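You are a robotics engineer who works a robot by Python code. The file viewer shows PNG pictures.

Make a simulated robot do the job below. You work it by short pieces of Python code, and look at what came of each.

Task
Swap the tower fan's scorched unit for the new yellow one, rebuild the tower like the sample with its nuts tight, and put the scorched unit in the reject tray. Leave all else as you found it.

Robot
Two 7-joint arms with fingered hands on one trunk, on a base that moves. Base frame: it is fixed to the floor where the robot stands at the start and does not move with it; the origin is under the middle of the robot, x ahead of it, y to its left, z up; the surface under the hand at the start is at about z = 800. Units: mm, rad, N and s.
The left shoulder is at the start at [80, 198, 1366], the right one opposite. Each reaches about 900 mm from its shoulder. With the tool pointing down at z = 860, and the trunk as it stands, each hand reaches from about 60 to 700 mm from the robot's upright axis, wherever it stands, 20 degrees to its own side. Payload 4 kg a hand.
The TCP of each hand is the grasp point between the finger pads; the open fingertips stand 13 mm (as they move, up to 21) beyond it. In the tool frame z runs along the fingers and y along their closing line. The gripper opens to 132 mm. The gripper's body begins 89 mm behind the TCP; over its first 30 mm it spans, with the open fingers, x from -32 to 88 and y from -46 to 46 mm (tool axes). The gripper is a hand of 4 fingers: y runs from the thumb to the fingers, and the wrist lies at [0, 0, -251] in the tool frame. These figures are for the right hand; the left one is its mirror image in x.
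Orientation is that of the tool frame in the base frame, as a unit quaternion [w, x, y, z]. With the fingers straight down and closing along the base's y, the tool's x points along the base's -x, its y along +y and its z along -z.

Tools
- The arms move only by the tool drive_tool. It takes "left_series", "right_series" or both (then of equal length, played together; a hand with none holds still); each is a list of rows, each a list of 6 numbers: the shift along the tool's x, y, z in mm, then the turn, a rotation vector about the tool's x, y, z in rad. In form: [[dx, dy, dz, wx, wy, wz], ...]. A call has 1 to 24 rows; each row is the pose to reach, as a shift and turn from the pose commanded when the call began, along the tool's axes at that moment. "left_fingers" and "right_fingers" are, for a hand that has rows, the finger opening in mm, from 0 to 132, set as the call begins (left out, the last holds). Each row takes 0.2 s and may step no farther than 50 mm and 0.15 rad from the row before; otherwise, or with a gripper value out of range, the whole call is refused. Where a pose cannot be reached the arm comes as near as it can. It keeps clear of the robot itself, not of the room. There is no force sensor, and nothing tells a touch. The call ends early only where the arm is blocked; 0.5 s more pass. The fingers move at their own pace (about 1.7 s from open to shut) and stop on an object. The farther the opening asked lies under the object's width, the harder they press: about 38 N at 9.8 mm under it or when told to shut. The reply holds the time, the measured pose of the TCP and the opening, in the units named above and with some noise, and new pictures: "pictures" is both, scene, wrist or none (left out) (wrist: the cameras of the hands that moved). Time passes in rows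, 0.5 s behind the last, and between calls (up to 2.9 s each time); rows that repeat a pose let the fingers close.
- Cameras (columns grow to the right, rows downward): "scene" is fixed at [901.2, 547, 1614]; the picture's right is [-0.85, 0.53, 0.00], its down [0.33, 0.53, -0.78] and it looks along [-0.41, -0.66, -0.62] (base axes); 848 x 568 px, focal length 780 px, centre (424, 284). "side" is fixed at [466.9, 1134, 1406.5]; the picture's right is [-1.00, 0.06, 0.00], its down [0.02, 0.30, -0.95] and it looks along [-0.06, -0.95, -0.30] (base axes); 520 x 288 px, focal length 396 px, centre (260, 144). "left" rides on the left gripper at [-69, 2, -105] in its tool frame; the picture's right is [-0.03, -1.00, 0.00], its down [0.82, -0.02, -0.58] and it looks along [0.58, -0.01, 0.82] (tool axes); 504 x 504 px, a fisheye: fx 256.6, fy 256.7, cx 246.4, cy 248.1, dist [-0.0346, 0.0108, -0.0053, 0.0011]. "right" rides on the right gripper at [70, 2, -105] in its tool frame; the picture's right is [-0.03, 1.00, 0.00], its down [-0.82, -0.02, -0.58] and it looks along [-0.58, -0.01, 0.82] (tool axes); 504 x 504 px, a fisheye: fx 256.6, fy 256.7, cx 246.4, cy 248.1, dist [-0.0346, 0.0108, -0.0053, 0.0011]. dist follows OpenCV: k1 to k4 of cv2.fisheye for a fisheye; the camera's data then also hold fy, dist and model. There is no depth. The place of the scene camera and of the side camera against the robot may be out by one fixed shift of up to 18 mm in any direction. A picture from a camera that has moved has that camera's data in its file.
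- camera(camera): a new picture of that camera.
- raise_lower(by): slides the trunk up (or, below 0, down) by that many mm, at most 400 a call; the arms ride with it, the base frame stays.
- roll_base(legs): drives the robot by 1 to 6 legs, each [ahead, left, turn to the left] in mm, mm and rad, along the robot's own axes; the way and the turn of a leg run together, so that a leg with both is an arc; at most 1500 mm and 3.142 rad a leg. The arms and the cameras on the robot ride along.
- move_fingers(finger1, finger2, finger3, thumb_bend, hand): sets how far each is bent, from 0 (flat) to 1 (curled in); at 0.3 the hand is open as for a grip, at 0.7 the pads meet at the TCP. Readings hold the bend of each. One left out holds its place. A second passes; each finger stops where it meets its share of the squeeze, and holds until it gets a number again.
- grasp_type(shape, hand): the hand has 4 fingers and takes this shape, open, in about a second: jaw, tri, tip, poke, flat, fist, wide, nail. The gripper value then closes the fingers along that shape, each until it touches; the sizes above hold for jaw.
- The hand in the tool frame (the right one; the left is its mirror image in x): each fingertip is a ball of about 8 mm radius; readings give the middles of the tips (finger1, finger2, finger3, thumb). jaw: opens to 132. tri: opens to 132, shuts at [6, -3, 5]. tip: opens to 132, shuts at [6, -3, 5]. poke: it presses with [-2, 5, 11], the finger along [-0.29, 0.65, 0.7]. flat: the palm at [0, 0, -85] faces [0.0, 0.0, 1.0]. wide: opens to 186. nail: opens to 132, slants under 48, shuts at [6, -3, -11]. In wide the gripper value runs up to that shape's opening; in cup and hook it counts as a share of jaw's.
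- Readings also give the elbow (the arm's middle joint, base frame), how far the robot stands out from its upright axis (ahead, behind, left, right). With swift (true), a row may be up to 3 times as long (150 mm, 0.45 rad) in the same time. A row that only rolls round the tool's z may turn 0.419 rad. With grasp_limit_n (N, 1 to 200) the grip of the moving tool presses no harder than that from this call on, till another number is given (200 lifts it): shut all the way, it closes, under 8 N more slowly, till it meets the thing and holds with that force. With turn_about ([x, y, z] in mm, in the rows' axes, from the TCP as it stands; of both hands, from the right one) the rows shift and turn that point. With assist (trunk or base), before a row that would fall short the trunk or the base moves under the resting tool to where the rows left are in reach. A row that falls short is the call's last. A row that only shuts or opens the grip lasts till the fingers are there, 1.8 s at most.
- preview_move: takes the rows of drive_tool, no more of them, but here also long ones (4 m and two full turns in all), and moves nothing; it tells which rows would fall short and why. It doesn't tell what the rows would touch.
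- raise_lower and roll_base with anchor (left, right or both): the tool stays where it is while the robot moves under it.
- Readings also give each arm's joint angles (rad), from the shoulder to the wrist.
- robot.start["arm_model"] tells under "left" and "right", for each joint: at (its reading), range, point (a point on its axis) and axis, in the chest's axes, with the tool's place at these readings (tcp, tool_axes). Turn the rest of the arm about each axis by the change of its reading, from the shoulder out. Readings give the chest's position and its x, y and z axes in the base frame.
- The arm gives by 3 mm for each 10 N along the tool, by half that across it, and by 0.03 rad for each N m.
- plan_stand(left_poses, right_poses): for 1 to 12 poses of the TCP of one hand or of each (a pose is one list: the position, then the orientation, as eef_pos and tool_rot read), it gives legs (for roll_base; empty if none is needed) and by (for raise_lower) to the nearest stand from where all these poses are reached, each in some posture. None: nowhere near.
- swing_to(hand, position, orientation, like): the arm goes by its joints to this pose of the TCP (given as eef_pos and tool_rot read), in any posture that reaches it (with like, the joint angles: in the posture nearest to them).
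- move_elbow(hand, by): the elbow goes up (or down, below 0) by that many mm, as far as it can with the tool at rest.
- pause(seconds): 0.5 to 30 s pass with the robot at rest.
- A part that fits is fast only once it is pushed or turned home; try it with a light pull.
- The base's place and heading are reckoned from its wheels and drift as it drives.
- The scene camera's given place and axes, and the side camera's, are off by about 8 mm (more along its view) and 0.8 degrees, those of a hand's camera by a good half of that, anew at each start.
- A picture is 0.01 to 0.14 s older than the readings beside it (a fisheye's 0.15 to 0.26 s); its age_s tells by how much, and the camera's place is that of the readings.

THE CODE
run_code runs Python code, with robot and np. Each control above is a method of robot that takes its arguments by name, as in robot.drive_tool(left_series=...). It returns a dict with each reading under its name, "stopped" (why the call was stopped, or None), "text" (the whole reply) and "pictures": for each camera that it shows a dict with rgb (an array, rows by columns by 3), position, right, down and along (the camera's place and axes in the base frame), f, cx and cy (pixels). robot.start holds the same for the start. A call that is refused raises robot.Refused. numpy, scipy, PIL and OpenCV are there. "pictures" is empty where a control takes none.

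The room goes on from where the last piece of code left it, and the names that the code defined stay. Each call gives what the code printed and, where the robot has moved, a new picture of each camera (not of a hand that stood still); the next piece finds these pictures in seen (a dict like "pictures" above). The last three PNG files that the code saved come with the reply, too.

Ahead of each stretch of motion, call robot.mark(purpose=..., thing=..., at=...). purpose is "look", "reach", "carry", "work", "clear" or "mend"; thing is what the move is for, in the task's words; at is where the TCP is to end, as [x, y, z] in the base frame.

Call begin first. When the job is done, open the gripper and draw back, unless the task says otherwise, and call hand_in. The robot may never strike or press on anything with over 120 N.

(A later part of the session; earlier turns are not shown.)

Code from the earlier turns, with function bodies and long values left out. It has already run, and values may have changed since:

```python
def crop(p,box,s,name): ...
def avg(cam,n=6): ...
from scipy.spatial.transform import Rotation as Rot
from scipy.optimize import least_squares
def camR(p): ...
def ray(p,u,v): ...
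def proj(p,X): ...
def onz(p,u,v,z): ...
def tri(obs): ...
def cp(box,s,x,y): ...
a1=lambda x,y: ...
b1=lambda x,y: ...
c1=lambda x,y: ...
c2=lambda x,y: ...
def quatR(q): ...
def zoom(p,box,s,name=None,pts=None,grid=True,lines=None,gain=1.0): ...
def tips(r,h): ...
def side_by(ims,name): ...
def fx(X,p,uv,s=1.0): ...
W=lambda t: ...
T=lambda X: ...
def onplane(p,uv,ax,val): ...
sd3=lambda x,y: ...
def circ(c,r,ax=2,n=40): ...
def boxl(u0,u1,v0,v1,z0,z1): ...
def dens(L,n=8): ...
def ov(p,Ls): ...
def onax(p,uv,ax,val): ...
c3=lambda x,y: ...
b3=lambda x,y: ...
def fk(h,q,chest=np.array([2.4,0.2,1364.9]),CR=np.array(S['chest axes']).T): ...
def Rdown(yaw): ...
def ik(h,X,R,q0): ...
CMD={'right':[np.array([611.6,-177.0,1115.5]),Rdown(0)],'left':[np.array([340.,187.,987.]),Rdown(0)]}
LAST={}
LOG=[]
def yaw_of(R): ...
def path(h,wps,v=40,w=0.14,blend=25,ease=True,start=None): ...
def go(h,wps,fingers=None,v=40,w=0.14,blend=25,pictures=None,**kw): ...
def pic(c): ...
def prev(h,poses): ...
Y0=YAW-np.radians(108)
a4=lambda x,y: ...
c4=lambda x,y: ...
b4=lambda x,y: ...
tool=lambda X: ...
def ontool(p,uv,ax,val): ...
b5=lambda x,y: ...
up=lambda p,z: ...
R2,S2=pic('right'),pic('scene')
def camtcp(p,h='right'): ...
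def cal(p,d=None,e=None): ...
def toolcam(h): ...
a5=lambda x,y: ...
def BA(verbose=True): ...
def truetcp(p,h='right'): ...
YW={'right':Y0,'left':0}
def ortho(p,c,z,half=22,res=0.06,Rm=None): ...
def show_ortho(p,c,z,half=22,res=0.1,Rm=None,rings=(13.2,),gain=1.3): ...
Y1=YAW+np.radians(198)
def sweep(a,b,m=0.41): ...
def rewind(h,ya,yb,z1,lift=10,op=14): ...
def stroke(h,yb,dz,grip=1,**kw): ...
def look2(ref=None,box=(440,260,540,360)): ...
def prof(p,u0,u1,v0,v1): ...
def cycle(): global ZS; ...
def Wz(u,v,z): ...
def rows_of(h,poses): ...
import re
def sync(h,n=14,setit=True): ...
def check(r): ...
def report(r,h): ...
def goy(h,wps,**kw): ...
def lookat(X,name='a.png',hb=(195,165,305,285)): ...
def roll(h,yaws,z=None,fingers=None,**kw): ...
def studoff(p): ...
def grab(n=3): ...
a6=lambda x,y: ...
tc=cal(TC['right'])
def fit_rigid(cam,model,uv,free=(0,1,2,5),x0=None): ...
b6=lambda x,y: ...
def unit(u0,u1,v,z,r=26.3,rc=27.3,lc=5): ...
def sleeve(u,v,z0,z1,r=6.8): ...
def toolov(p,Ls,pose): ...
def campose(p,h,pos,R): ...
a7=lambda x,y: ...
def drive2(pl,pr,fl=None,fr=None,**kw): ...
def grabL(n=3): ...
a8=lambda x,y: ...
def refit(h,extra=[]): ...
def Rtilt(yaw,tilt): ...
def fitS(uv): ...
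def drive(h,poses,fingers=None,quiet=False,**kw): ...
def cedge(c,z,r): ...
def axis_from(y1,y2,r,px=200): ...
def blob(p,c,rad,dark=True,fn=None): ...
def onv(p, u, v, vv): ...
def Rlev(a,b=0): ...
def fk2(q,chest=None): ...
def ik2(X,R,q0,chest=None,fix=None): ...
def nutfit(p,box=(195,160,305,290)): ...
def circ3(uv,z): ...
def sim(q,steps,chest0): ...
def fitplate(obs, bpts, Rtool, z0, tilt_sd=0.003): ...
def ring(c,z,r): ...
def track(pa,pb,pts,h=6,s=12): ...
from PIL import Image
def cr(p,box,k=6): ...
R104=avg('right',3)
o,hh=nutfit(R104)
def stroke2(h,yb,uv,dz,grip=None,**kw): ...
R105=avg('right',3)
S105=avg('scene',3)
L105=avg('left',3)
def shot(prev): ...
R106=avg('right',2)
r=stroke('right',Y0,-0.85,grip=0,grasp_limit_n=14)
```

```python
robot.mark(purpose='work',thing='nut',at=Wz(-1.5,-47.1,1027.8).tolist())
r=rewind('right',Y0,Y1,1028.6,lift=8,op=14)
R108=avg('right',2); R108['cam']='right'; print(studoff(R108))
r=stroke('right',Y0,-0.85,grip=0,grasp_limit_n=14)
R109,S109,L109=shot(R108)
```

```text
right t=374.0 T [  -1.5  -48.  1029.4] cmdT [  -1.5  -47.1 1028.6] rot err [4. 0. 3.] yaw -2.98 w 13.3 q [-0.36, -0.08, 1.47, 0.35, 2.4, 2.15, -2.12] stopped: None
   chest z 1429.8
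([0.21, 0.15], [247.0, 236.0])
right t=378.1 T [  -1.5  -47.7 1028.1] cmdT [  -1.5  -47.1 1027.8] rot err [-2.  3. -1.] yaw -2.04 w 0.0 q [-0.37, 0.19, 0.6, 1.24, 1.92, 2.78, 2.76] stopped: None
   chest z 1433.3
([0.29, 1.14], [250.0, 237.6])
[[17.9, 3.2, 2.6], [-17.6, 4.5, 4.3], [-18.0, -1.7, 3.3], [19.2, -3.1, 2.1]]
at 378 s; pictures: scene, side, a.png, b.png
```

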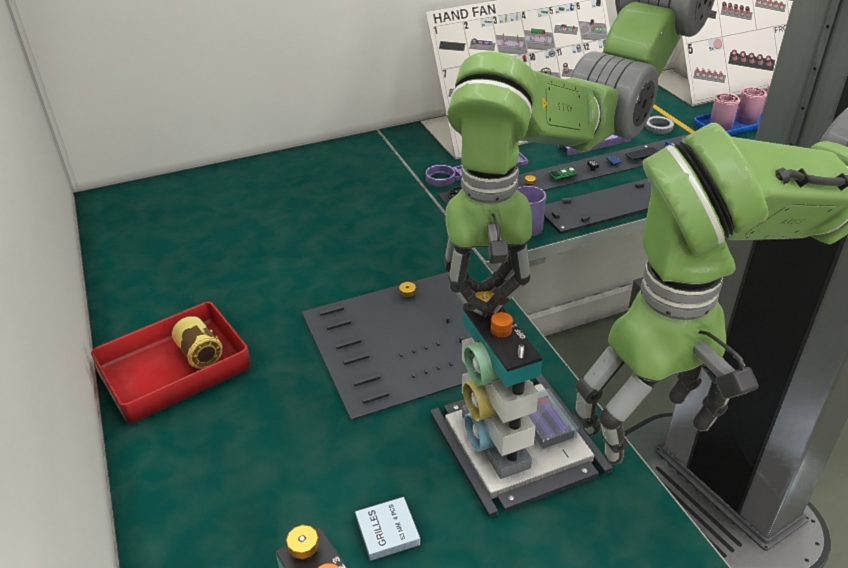

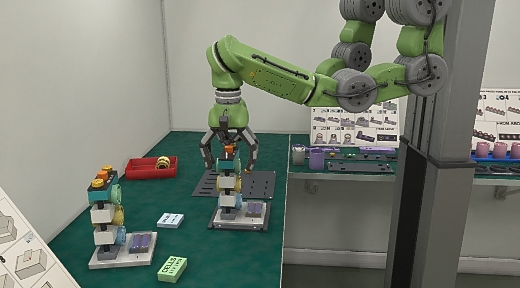

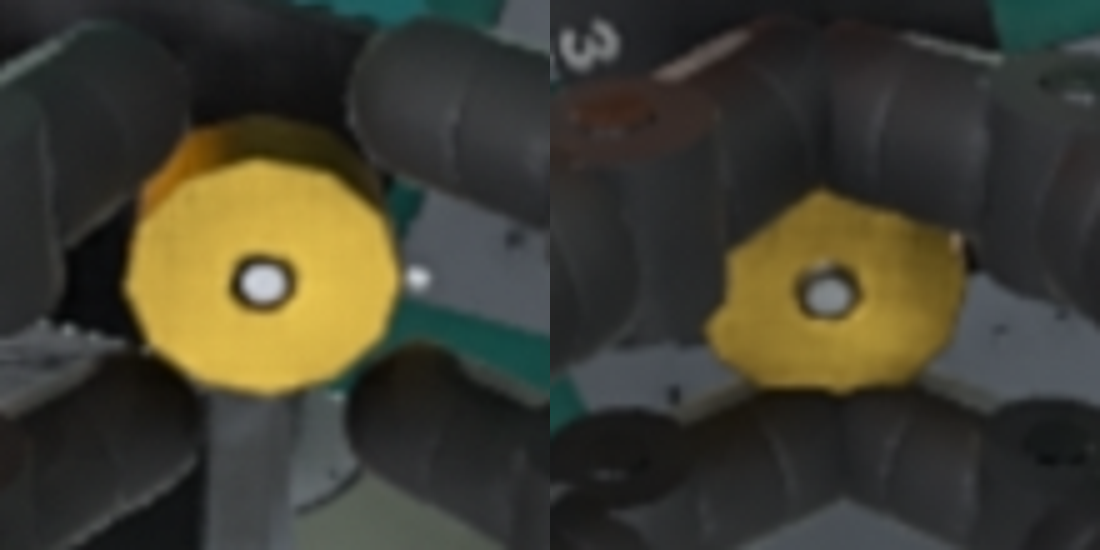

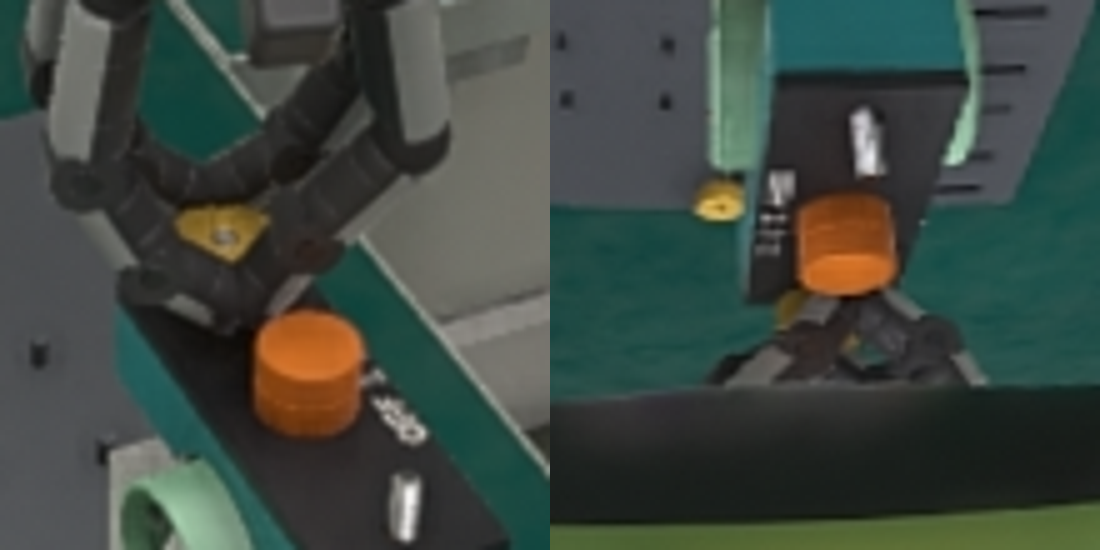

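```python
robot.mark(purpose='work',thing='nut',at=Wz(-1.5,-47.1,1027.3).tolist())
r=rewind('right',Y0,Y1,1028.0,lift=8,op=14)
R110=avg('right',2); R110['cam']='right'; print(studoff(R110))
r=stroke('right',Y0,-0.8,grip=0,grasp_limit_n=16)
R111,S111,L111=shot(R110)
```

```text
right t=382.8 T [  -1.2  -47.5 1028.7] cmdT [  -1.5  -47.1 1028. ] rot err [-4.  4.  1.] yaw -2.98 w 14.4 q [-0.37, -0.07, 1.47, 0.33, 2.4, 2.14, -2.1] stopped: None
   chest z 1432.0
([0.27, 0.73], [247.0, 235.4])
right t=386.9 T [  -0.8  -46.5 1026.1] cmdT [  -1.5  -47.1 1027.2] rot err [-1. -3. -3.] yaw -2.04 w 0.0 q [-0.37, 0.18, 0.62, 1.24, 1.95, 2.74, 2.8] stopped: None
   chest z 1432.8
([0.21, 2.0], [245.7, 237.8])
[[18.3, 5.3, 4.1], [-17.9, 6.3, 4.7], [-18.4, -3.8, 4.0], [18.7, -4.9, 4.3]]
at 387 s; pictures: scene, side, a.png, b.png
```

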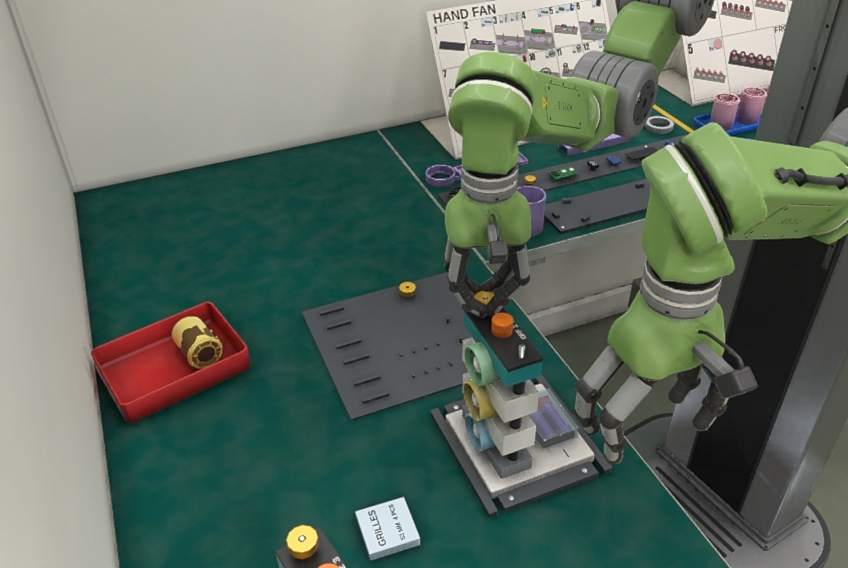

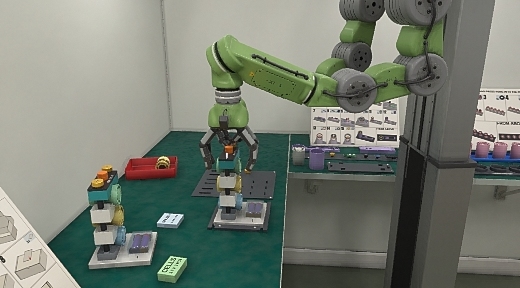

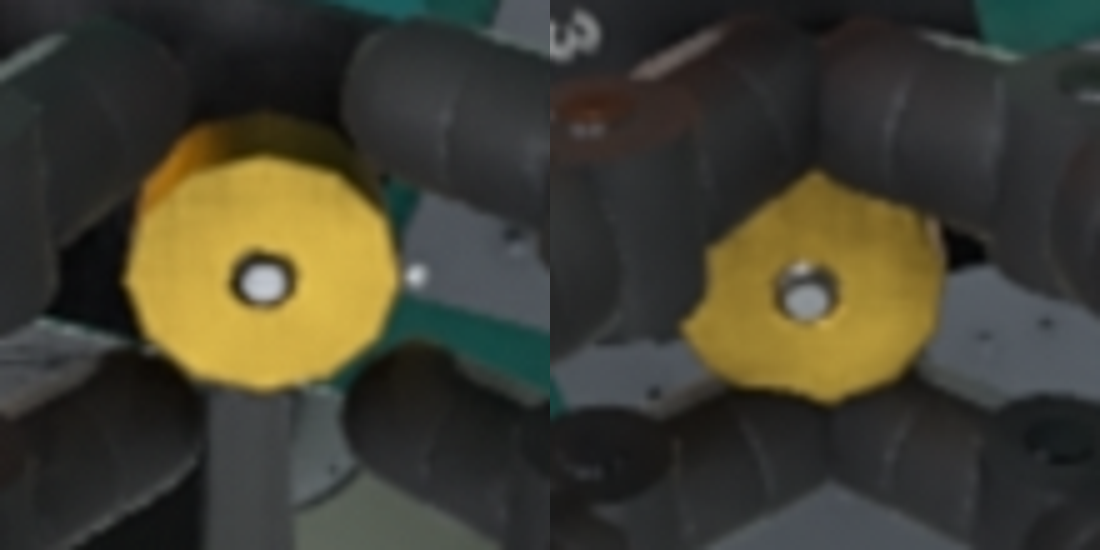

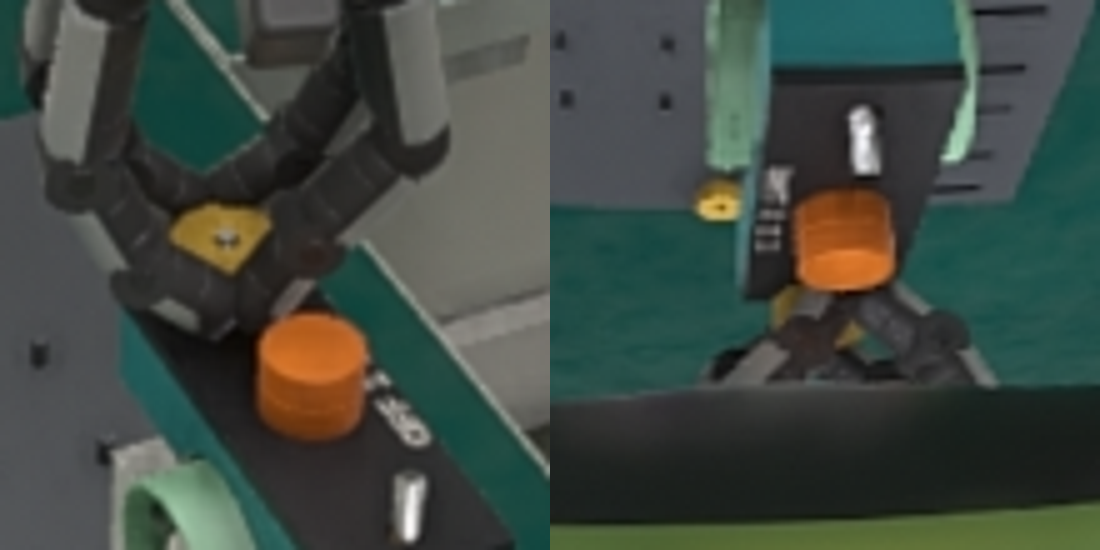

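```python
robot.mark(purpose='work',thing='nut',at=Wz(-1.5,-47.1,1027.2).tolist())
r=rewind('right',Y0,Y1,1027.5,lift=8,op=14)
R112=avg('right',2); R112['cam']='right'; print(studoff(R112))
S112=avg('scene',3); L112=avg('left',3)
Image.fromarray(np.hstack([cr(R110,(195,180,305,290),5),cr(R112,(195,180,305,290),5)])).save('a.png')
Image.fromarray(np.hstack([cr(S112,(440,250,550,360),5),cr(L112,(215,320,325,430),5)])).save('b.png')
```

```text
right t=391.7 T [  -1.7  -48.  1027. ] cmdT [  -1.5  -47.1 1027.5] rot err [-4.  2. -1.] yaw -2.99 w 13.8 q [-0.37, -0.08, 1.48, 0.32, 2.41, 2.13, -2.09] stopped: None
   chest z 1433.1
([0.1, 1.55], [246.3, 235.4])
at 392 s; pictures: scene, right, side, a.png, b.png
```

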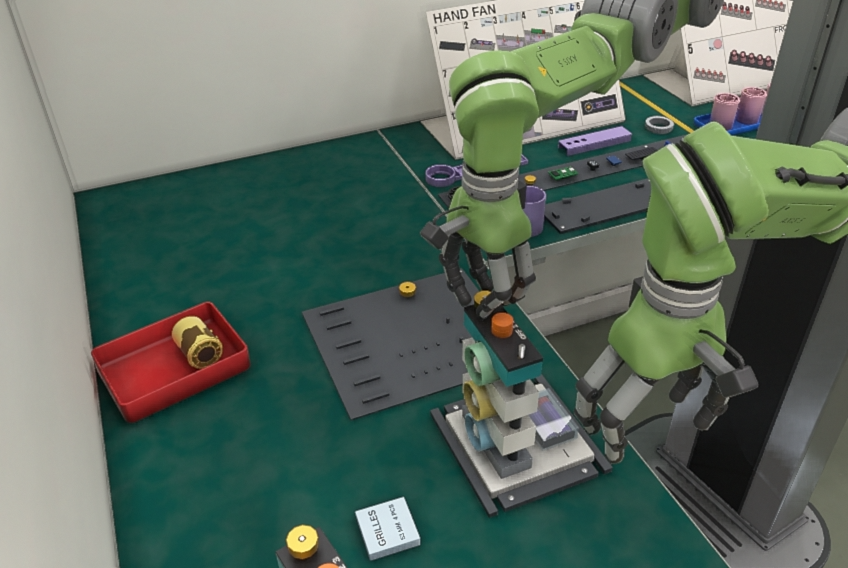

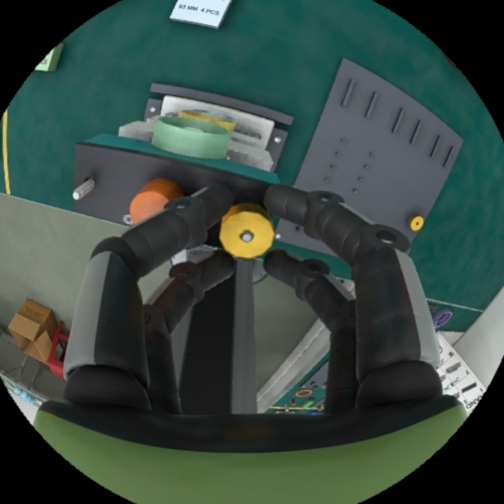

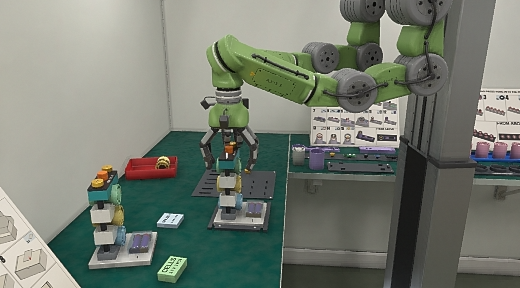

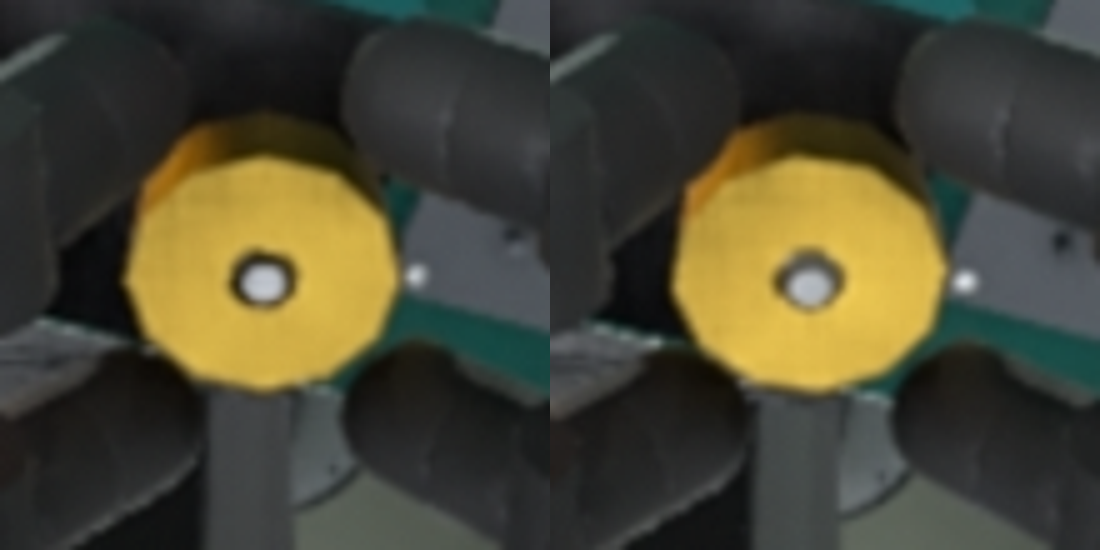

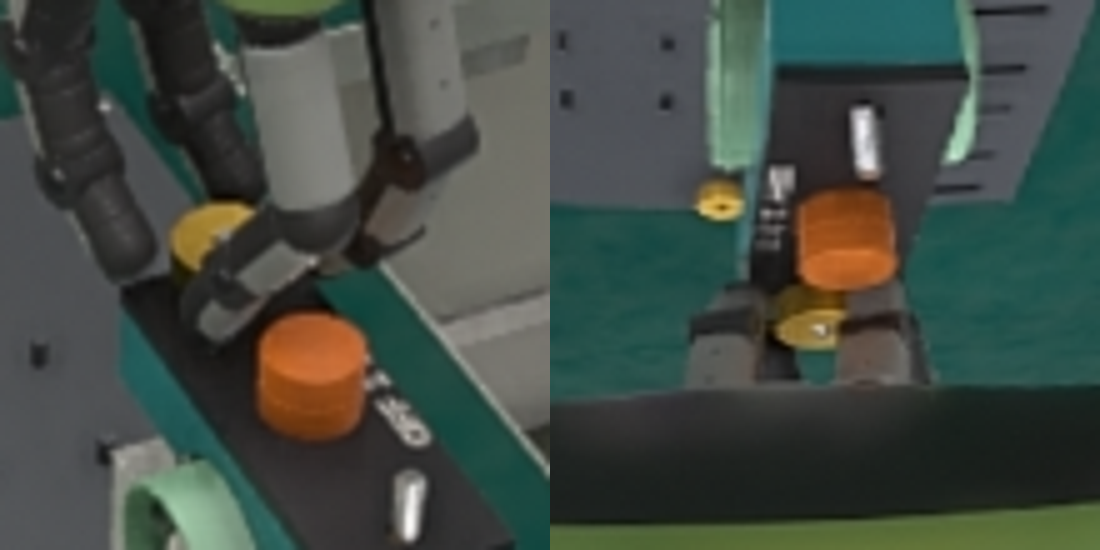

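```python
r=stroke('right',Y0,0.1,grip=0,grasp_limit_n=24)
R113,S113,L113=shot(R112)
```

```text
right t=395.8 T [  -0.6  -46.9 1026.8] cmdT [  -1.5  -47.1 1027.6] rot err [-4. -5.  0.] yaw -2.04 w 0.2 q [-0.37, 0.2, 0.58, 1.26, 1.92, 2.77, 2.76] stopped: None
   chest z 1433.0
([0.21, 2.66], [246.7, 236.9])
[[18.4, 0.5, 2.0], [-17.7, 3.6, 3.7], [-18.2, -2.9, 2.7], [19.2, -6.2, 4.1]]
at 396 s; pictures: scene, right, side, a.png, b.png
```

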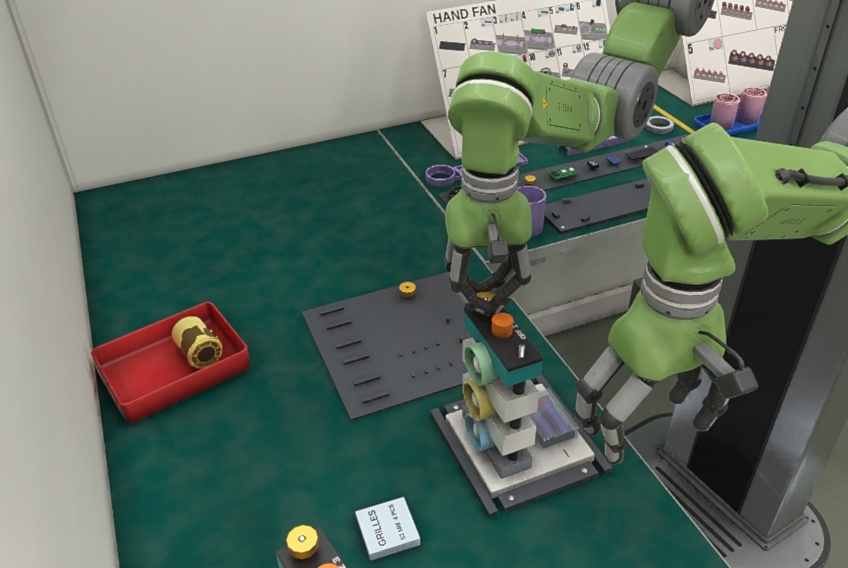

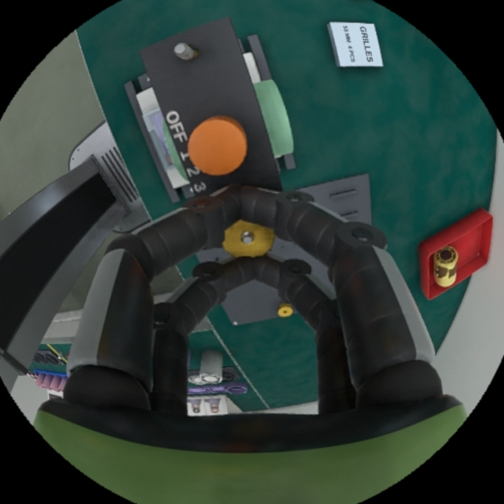

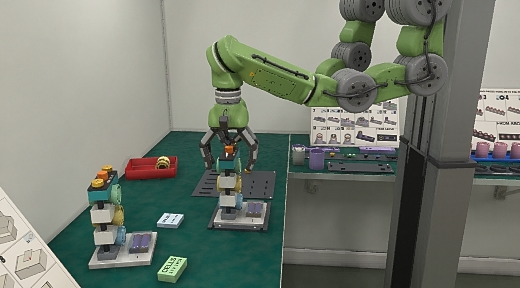

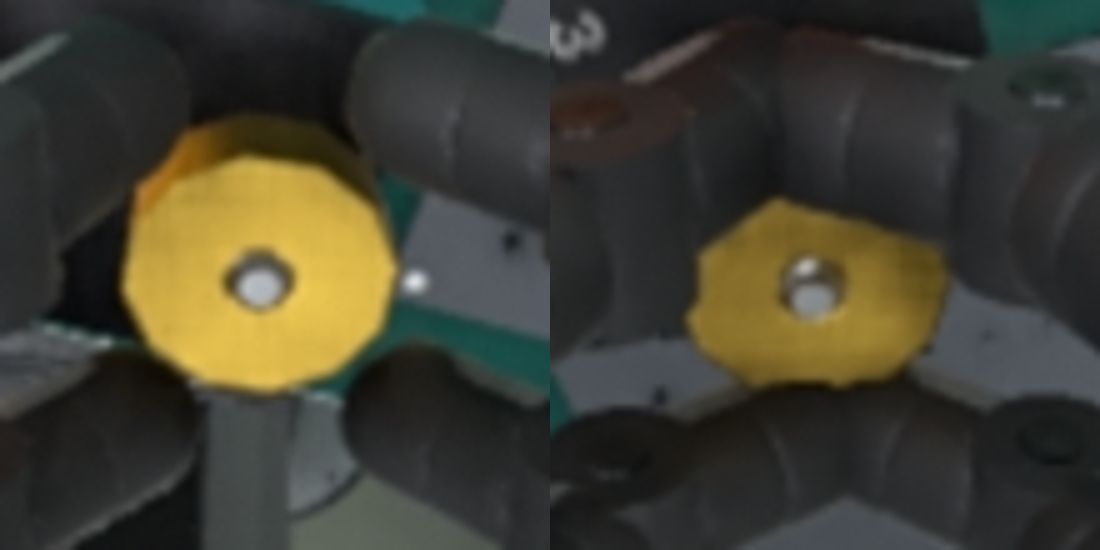

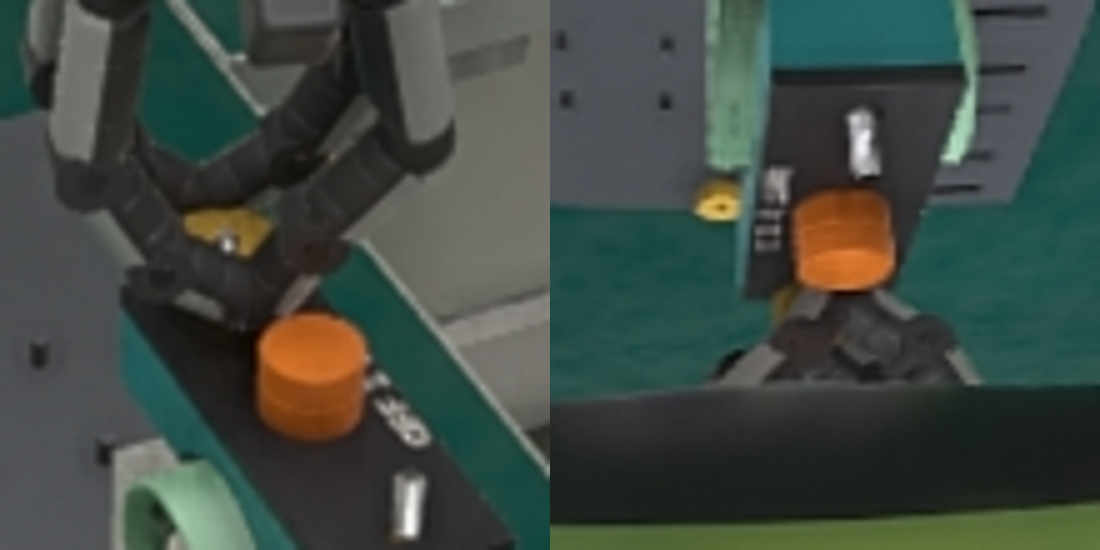

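```python
def rerr(c,r,h='right'):
    q=r[h+'_tool_rot']; Rm=Rot.from_quat([q[1],q[2],q[3],q[0]]).as_matrix(); return (Rot.from_matrix(c[1].T@Rm).as_rotvec()*1000).round(0)
for i,(h,c,r) in enumerate(LOG[:60]):
    if h=='right' and c[0][2]<1040 and c[0][2]>1015:
        print(i,r['clock'],T(c[0]).round(1),T(np.array(r['right_eef_pos'])).round(1),rerr(c,r),round(np.arctan2(c[1][1,1],c[1][0,1]),2),r['right_grip_width'],[t[1:] for t in r['right_fingertips']])
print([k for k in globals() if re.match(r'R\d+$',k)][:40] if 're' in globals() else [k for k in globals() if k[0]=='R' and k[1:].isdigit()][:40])
```

```text
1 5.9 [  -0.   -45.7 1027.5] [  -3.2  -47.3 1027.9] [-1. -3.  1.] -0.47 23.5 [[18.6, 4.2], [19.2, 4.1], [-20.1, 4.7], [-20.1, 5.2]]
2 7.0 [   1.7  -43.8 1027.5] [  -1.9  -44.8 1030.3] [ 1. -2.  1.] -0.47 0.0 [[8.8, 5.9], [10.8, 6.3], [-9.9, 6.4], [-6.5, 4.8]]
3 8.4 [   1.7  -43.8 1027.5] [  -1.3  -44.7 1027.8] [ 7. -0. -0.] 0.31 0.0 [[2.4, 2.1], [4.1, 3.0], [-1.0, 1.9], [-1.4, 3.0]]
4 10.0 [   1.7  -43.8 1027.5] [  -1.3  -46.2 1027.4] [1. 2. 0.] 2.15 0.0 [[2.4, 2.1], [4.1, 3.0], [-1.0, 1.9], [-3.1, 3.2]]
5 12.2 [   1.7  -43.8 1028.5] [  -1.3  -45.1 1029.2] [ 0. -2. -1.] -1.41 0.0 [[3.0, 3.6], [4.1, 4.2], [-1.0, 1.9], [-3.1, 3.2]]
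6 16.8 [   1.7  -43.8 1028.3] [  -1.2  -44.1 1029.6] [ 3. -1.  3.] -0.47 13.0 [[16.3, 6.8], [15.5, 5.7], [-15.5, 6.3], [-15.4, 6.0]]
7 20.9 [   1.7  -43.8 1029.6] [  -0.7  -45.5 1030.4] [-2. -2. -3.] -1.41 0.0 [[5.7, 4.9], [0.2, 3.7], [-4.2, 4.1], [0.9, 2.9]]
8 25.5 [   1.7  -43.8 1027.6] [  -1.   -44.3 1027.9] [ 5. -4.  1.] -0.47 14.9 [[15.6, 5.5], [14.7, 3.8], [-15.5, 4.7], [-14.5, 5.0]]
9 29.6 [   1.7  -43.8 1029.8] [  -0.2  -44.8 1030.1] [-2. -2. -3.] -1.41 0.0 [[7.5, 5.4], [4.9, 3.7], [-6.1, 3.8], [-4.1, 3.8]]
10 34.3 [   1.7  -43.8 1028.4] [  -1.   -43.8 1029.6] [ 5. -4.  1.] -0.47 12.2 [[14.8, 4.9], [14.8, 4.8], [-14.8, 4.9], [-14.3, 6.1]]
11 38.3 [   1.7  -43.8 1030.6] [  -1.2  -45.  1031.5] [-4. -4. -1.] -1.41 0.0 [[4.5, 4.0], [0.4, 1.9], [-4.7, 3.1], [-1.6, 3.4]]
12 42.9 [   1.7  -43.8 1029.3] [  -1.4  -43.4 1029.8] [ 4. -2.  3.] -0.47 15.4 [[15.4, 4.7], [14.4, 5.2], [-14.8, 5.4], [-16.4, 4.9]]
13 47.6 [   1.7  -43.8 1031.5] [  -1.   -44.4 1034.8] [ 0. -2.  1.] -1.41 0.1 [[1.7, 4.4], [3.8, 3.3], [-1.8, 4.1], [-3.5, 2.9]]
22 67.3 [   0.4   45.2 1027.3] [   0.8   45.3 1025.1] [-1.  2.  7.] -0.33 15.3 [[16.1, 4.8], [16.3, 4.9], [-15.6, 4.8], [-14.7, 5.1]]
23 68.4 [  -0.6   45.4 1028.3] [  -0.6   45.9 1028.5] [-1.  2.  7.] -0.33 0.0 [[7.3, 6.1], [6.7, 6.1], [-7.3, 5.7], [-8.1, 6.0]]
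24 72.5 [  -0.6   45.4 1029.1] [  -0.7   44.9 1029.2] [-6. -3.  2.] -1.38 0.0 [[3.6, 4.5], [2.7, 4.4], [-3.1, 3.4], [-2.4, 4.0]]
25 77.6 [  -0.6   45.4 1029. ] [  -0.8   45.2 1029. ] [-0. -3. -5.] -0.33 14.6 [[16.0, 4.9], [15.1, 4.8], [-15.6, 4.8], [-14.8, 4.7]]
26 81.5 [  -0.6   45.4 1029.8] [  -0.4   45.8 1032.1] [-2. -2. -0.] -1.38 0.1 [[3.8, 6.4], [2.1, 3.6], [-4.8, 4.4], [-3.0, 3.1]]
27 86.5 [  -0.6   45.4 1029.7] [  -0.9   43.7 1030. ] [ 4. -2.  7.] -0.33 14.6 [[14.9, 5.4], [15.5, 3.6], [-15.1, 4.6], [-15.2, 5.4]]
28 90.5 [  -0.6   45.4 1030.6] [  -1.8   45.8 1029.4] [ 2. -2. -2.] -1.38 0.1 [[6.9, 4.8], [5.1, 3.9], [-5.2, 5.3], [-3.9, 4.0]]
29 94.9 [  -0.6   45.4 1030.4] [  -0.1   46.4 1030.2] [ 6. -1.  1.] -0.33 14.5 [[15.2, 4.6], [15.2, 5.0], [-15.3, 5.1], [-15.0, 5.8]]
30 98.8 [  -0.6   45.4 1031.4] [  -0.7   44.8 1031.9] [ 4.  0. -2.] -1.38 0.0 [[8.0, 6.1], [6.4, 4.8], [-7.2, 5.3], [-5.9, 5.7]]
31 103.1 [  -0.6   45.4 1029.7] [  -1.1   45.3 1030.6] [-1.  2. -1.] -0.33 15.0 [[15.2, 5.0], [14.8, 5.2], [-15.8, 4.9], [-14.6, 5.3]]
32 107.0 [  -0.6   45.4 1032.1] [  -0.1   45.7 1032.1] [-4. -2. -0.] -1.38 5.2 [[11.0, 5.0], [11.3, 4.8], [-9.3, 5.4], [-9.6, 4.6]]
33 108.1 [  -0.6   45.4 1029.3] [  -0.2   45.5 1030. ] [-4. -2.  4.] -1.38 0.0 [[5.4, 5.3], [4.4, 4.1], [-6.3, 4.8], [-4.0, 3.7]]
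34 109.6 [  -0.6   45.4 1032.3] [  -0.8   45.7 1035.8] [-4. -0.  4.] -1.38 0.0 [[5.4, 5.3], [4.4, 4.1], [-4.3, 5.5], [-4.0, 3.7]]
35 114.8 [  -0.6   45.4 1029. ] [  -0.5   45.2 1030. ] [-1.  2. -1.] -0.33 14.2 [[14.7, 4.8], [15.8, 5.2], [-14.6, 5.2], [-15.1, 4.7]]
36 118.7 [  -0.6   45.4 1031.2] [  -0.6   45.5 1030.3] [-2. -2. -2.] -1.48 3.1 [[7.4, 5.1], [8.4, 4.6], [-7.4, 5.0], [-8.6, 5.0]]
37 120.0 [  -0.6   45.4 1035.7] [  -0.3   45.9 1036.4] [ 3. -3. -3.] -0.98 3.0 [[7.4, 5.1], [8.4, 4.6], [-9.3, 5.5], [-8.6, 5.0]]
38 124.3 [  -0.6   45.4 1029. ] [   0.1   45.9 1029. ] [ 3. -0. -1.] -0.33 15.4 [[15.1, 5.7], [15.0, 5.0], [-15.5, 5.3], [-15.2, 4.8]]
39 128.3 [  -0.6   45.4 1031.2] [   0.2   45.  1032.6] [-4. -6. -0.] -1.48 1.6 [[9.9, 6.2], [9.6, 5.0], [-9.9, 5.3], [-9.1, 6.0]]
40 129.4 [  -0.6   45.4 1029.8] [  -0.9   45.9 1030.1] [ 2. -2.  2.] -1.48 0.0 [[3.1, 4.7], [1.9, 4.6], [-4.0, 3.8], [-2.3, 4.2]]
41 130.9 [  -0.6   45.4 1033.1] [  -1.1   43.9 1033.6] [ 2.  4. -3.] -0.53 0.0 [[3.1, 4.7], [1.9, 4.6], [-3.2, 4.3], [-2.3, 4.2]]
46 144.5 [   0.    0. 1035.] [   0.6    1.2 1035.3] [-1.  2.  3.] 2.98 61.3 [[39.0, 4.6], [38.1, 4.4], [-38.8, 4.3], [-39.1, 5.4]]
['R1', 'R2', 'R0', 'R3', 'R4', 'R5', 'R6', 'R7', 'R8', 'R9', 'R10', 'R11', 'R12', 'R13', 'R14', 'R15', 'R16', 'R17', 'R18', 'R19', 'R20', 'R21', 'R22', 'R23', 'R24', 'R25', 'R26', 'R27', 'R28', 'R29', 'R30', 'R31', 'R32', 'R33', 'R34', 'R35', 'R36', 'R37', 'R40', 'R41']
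at 396 s; pictures: none, as the robot has not moved
```

```python
def phase(p,z=2.0):
    o,hh=nutfit(p); Pp=np.array([onz(tc,u,v,z)[:2] for u,v in o[::2]])
    s=least_squares(lambda x:np.hypot(*(Pp-x[:2]).T)-x[2],[*Pp.mean(0),12],loss='soft_l1',f_scale=0.3).x
    d=Pp-s[:2]; a=np.arctan2(d[:,1],d[:,0]); rr=np.hypot(*d.T)-s[2]; k=np.abs(rr)<0.7
    c=np.sum(rr[k]*np.exp(12j*a[k])); return s.round(2).tolist(), round(np.degrees(np.angle(c))/12,1), round(abs(c)/k.sum(),3)
for p in (R106,R108,R110,R112): print(phase(p))
robot.mark(purpose='work',thing='nut',at=Wz(-1.5,-47.1,1027.0).tolist())
r=rewind('right',Y0,Y1,1027.0,lift=8,op=14)
R114=avg('right',3); R114['cam']='right'; print(studoff(R114),phase(R114))
S114=avg('scene',3); L114=avg('left',3)
Image.fromarray(np.hstack([cr(R112,(195,180,305,290),5),cr(R114,(195,180,305,290),5)])).save('a.png')
Image.fromarray(np.hstack([cr(S114,(440,250,550,360),5),cr(L114,(215,320,325,430),5)])).save('b.png')
for k in ['R1','R2','R3','R4','R5','R6']:
    try: print(k,studoff(globals()[k]))
    except Exception as e: print(k,e)
```

```text
([0.91, -0.7, 12.75], np.float64(-3.4), np.float64(0.086))
([0.22, -0.59, 12.72], np.float64(-1.3), np.float64(0.095))
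([0.58, -0.58, 12.61], np.float64(1.0), np.float64(0.094))
([0.45, -0.9, 12.64], np.float64(-4.1), np.float64(0.093))
right t=400.5 T [  -0.8  -47.9 1027.1] cmdT [  -1.5  -47.1 1027. ] rot err [-2.  4.  3.] yaw -2.98 w 14.3 q [-0.37, -0.07, 1.46, 0.35, 2.39, 2.16, -2.12] stopped: None
   chest z 1428.3
([0.14, 2.22], [246.0, 236.2]) ([0.29, -1.08, 12.59], np.float64(3.4), np.float64(0.085))
R1 ([-0.03, 0.01], [248.9, 236.4])
R2 ([0.28, 2.12], [250.6, 231.6])
R3 ([-1.13, -3.89], [249.7, 236.6])
R4 ([0.14, 2.53], [248.9, 236.0])
R5 ([0.0, 1.96], [249.4, 235.8])
R6 ([0.33, 1.58], [249.4, 235.1])
at 401 s; pictures: scene, right, side, a.png, b.png
```

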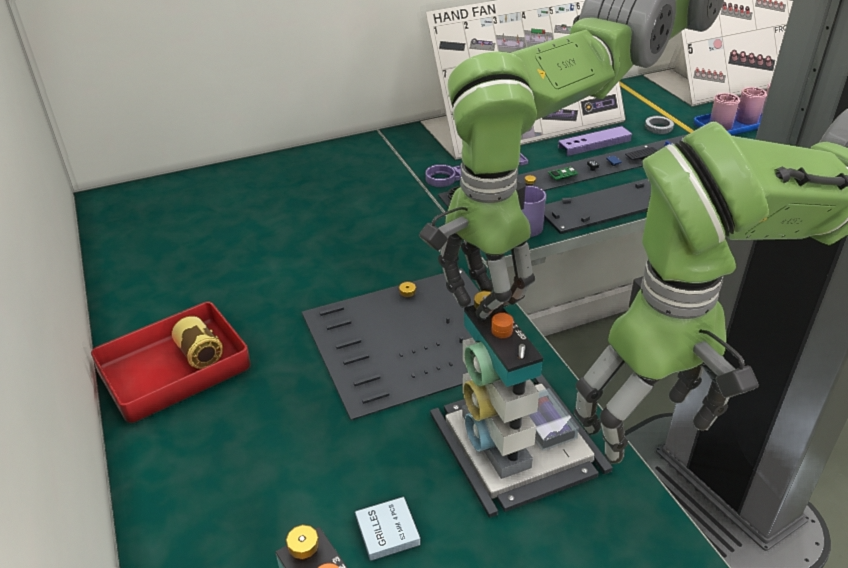

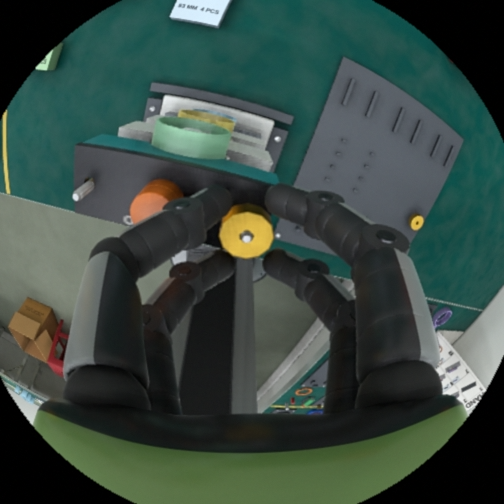

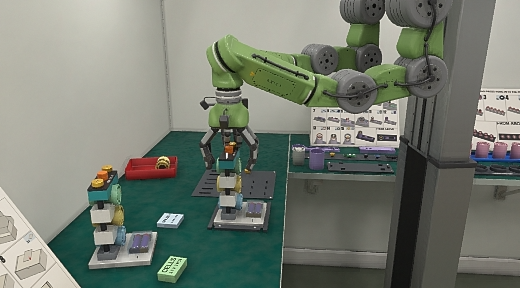

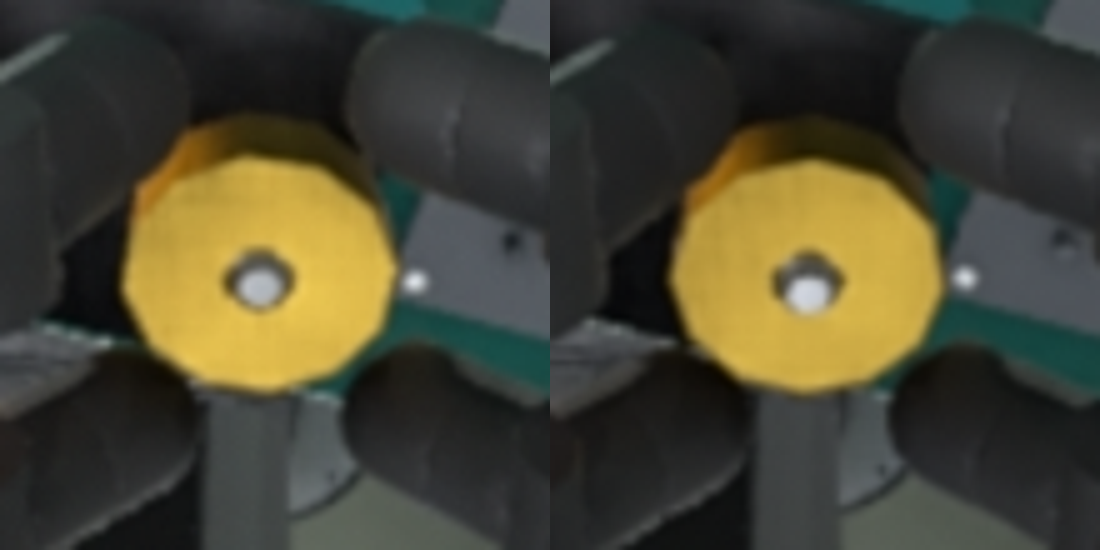

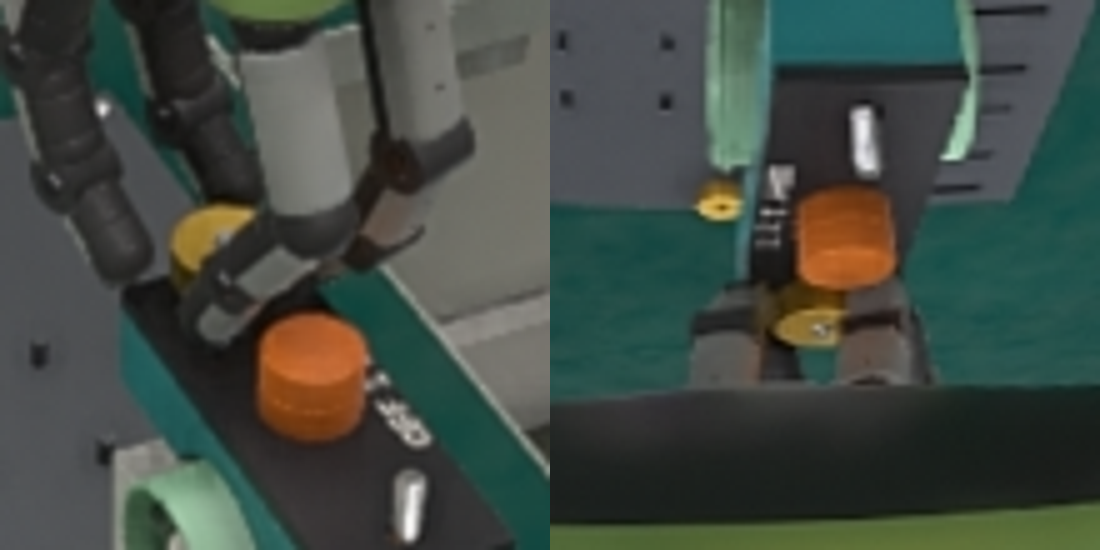

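```python
ims=[]
for k in ['R2','R3','R4','R5','R112','R114']:
    p=globals()[k]; c=studoff(p)[1]; x,y=int(round(c[0])),int(round(c[1]))
    ims.append(cr(p,(x-16,y-16,x+16,y+16),10))
Image.fromarray(np.vstack([np.hstack(ims[:3]),np.hstack(ims[3:])])).save('a.png')
Image.fromarray(np.hstack([cr(R2,(195,180,305,290),5),cr(R114,(195,180,305,290),5)])).save('b.png')
```

```text
at 401 s; pictures: a.png, b.png
```

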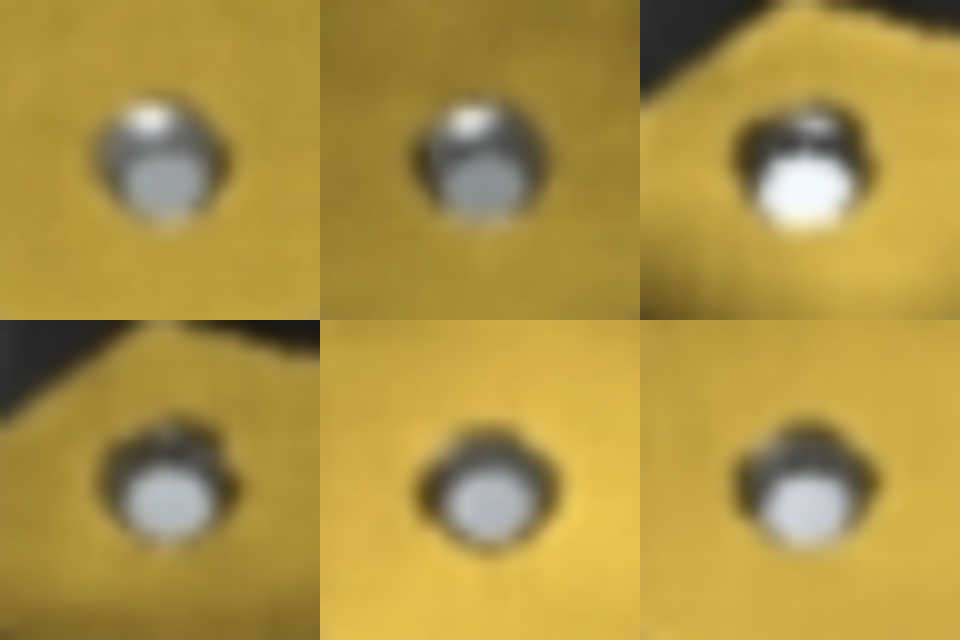

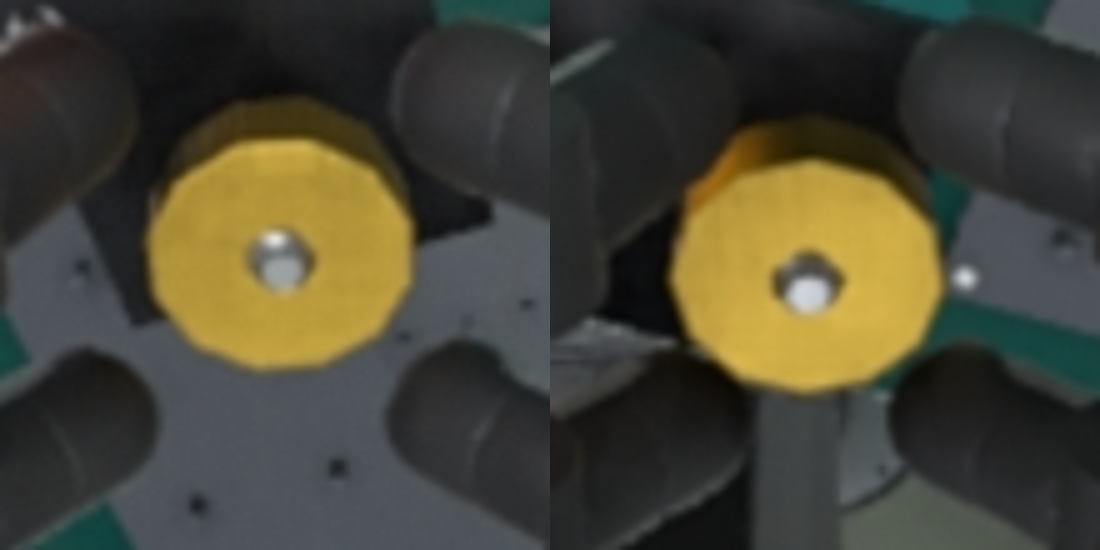

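```python
r=stroke('right',Y1-1.83,0.0,grip=0,grasp_limit_n=34)
R115,S115,L115=shot(R114)
```

```text
right t=402.8 T [  -3.1  -44.9 1028.8] cmdT [  -1.5  -47.1 1027. ] rot err [ 6. -0.  0.] yaw 1.47 w 0.5 q [-0.37, -0.03, 1.2, 0.7, 2.26, 2.37, -0.42] stopped: None
   chest z 1429.4
([-0.08, 2.01], [244.4, 236.2])
[[18.1, 3.0, 4.1], [-18.5, 1.8, 2.0], [-18.2, -3.2, 4.3], [18.9, -0.9, 0.8]]
at 403 s; pictures: scene, right, side, a.png, b.png
```

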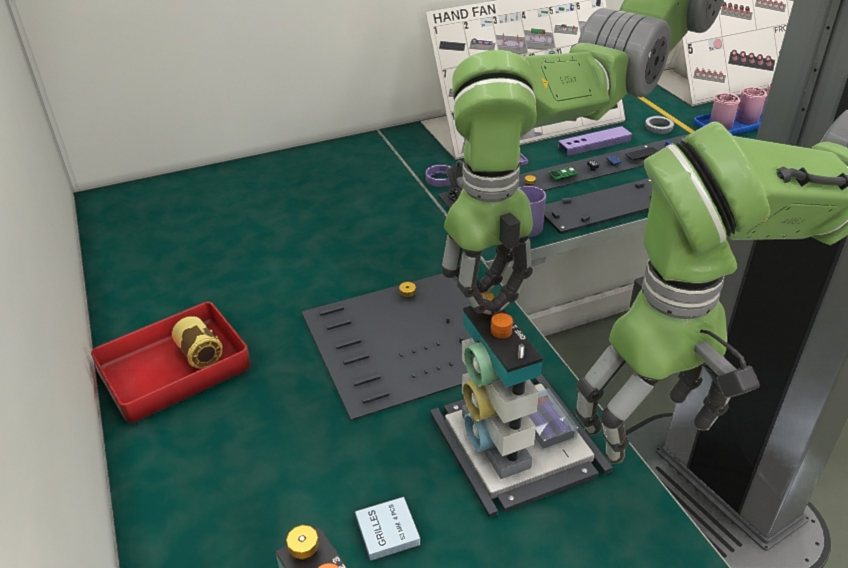

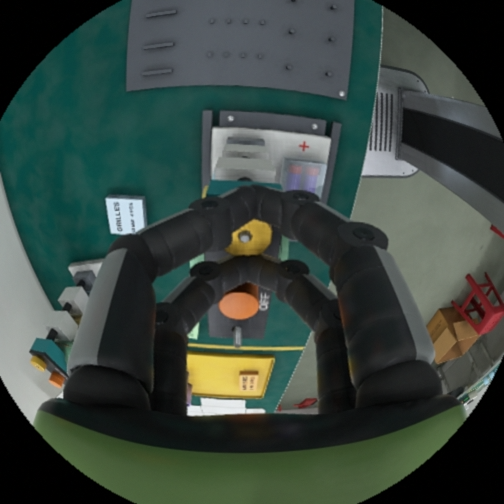

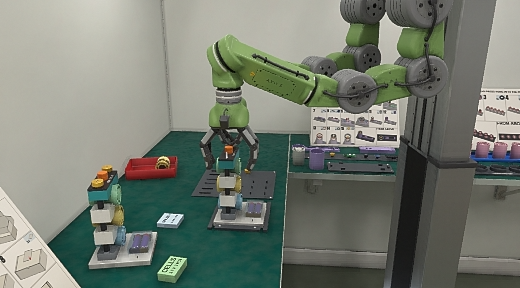

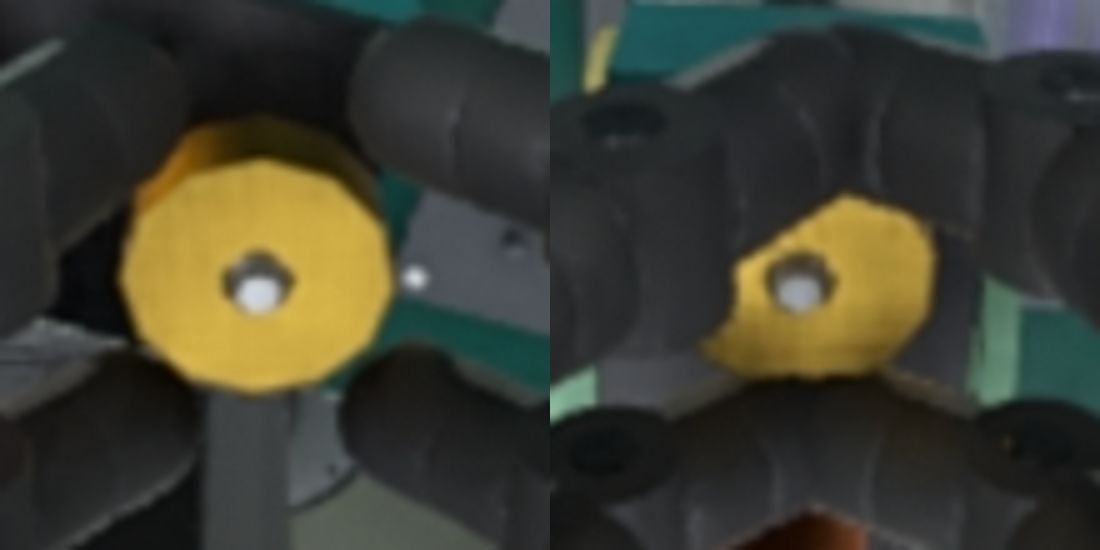

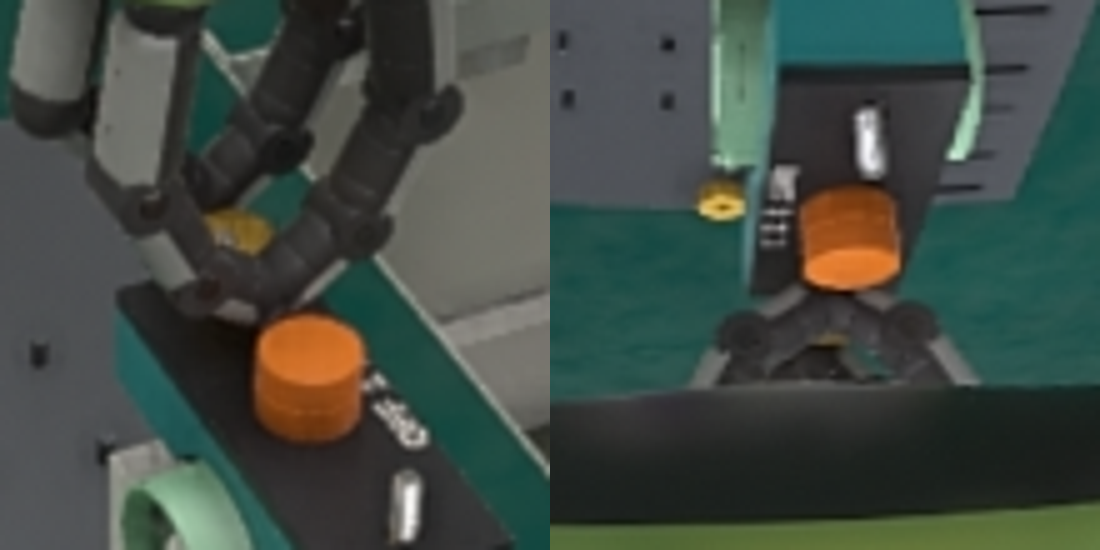

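```python
r=stroke('right',Y1-3.66,-0.5,grip=None)
R116,S116,L116=shot(R115)
```

```text
right t=404.7 T [  -2.   -47.2 1029.7] cmdT [  -1.5  -47.1 1026.5] rot err [ 3. -5. -3.] yaw -0.36 w 0.3 q [-0.37, 0.07, 0.9, 1.0, 2.1, 2.58, 1.26] stopped: None
   chest z 1429.0
([-0.25, 2.91], [250.1, 233.9])
[[18.1, 3.0, 4.1], [-18.5, 1.8, 2.0], [-18.4, -3.6, 2.6], [18.9, -0.9, 0.8]]
at 405 s; pictures: scene, right, side, a.png, b.png
```

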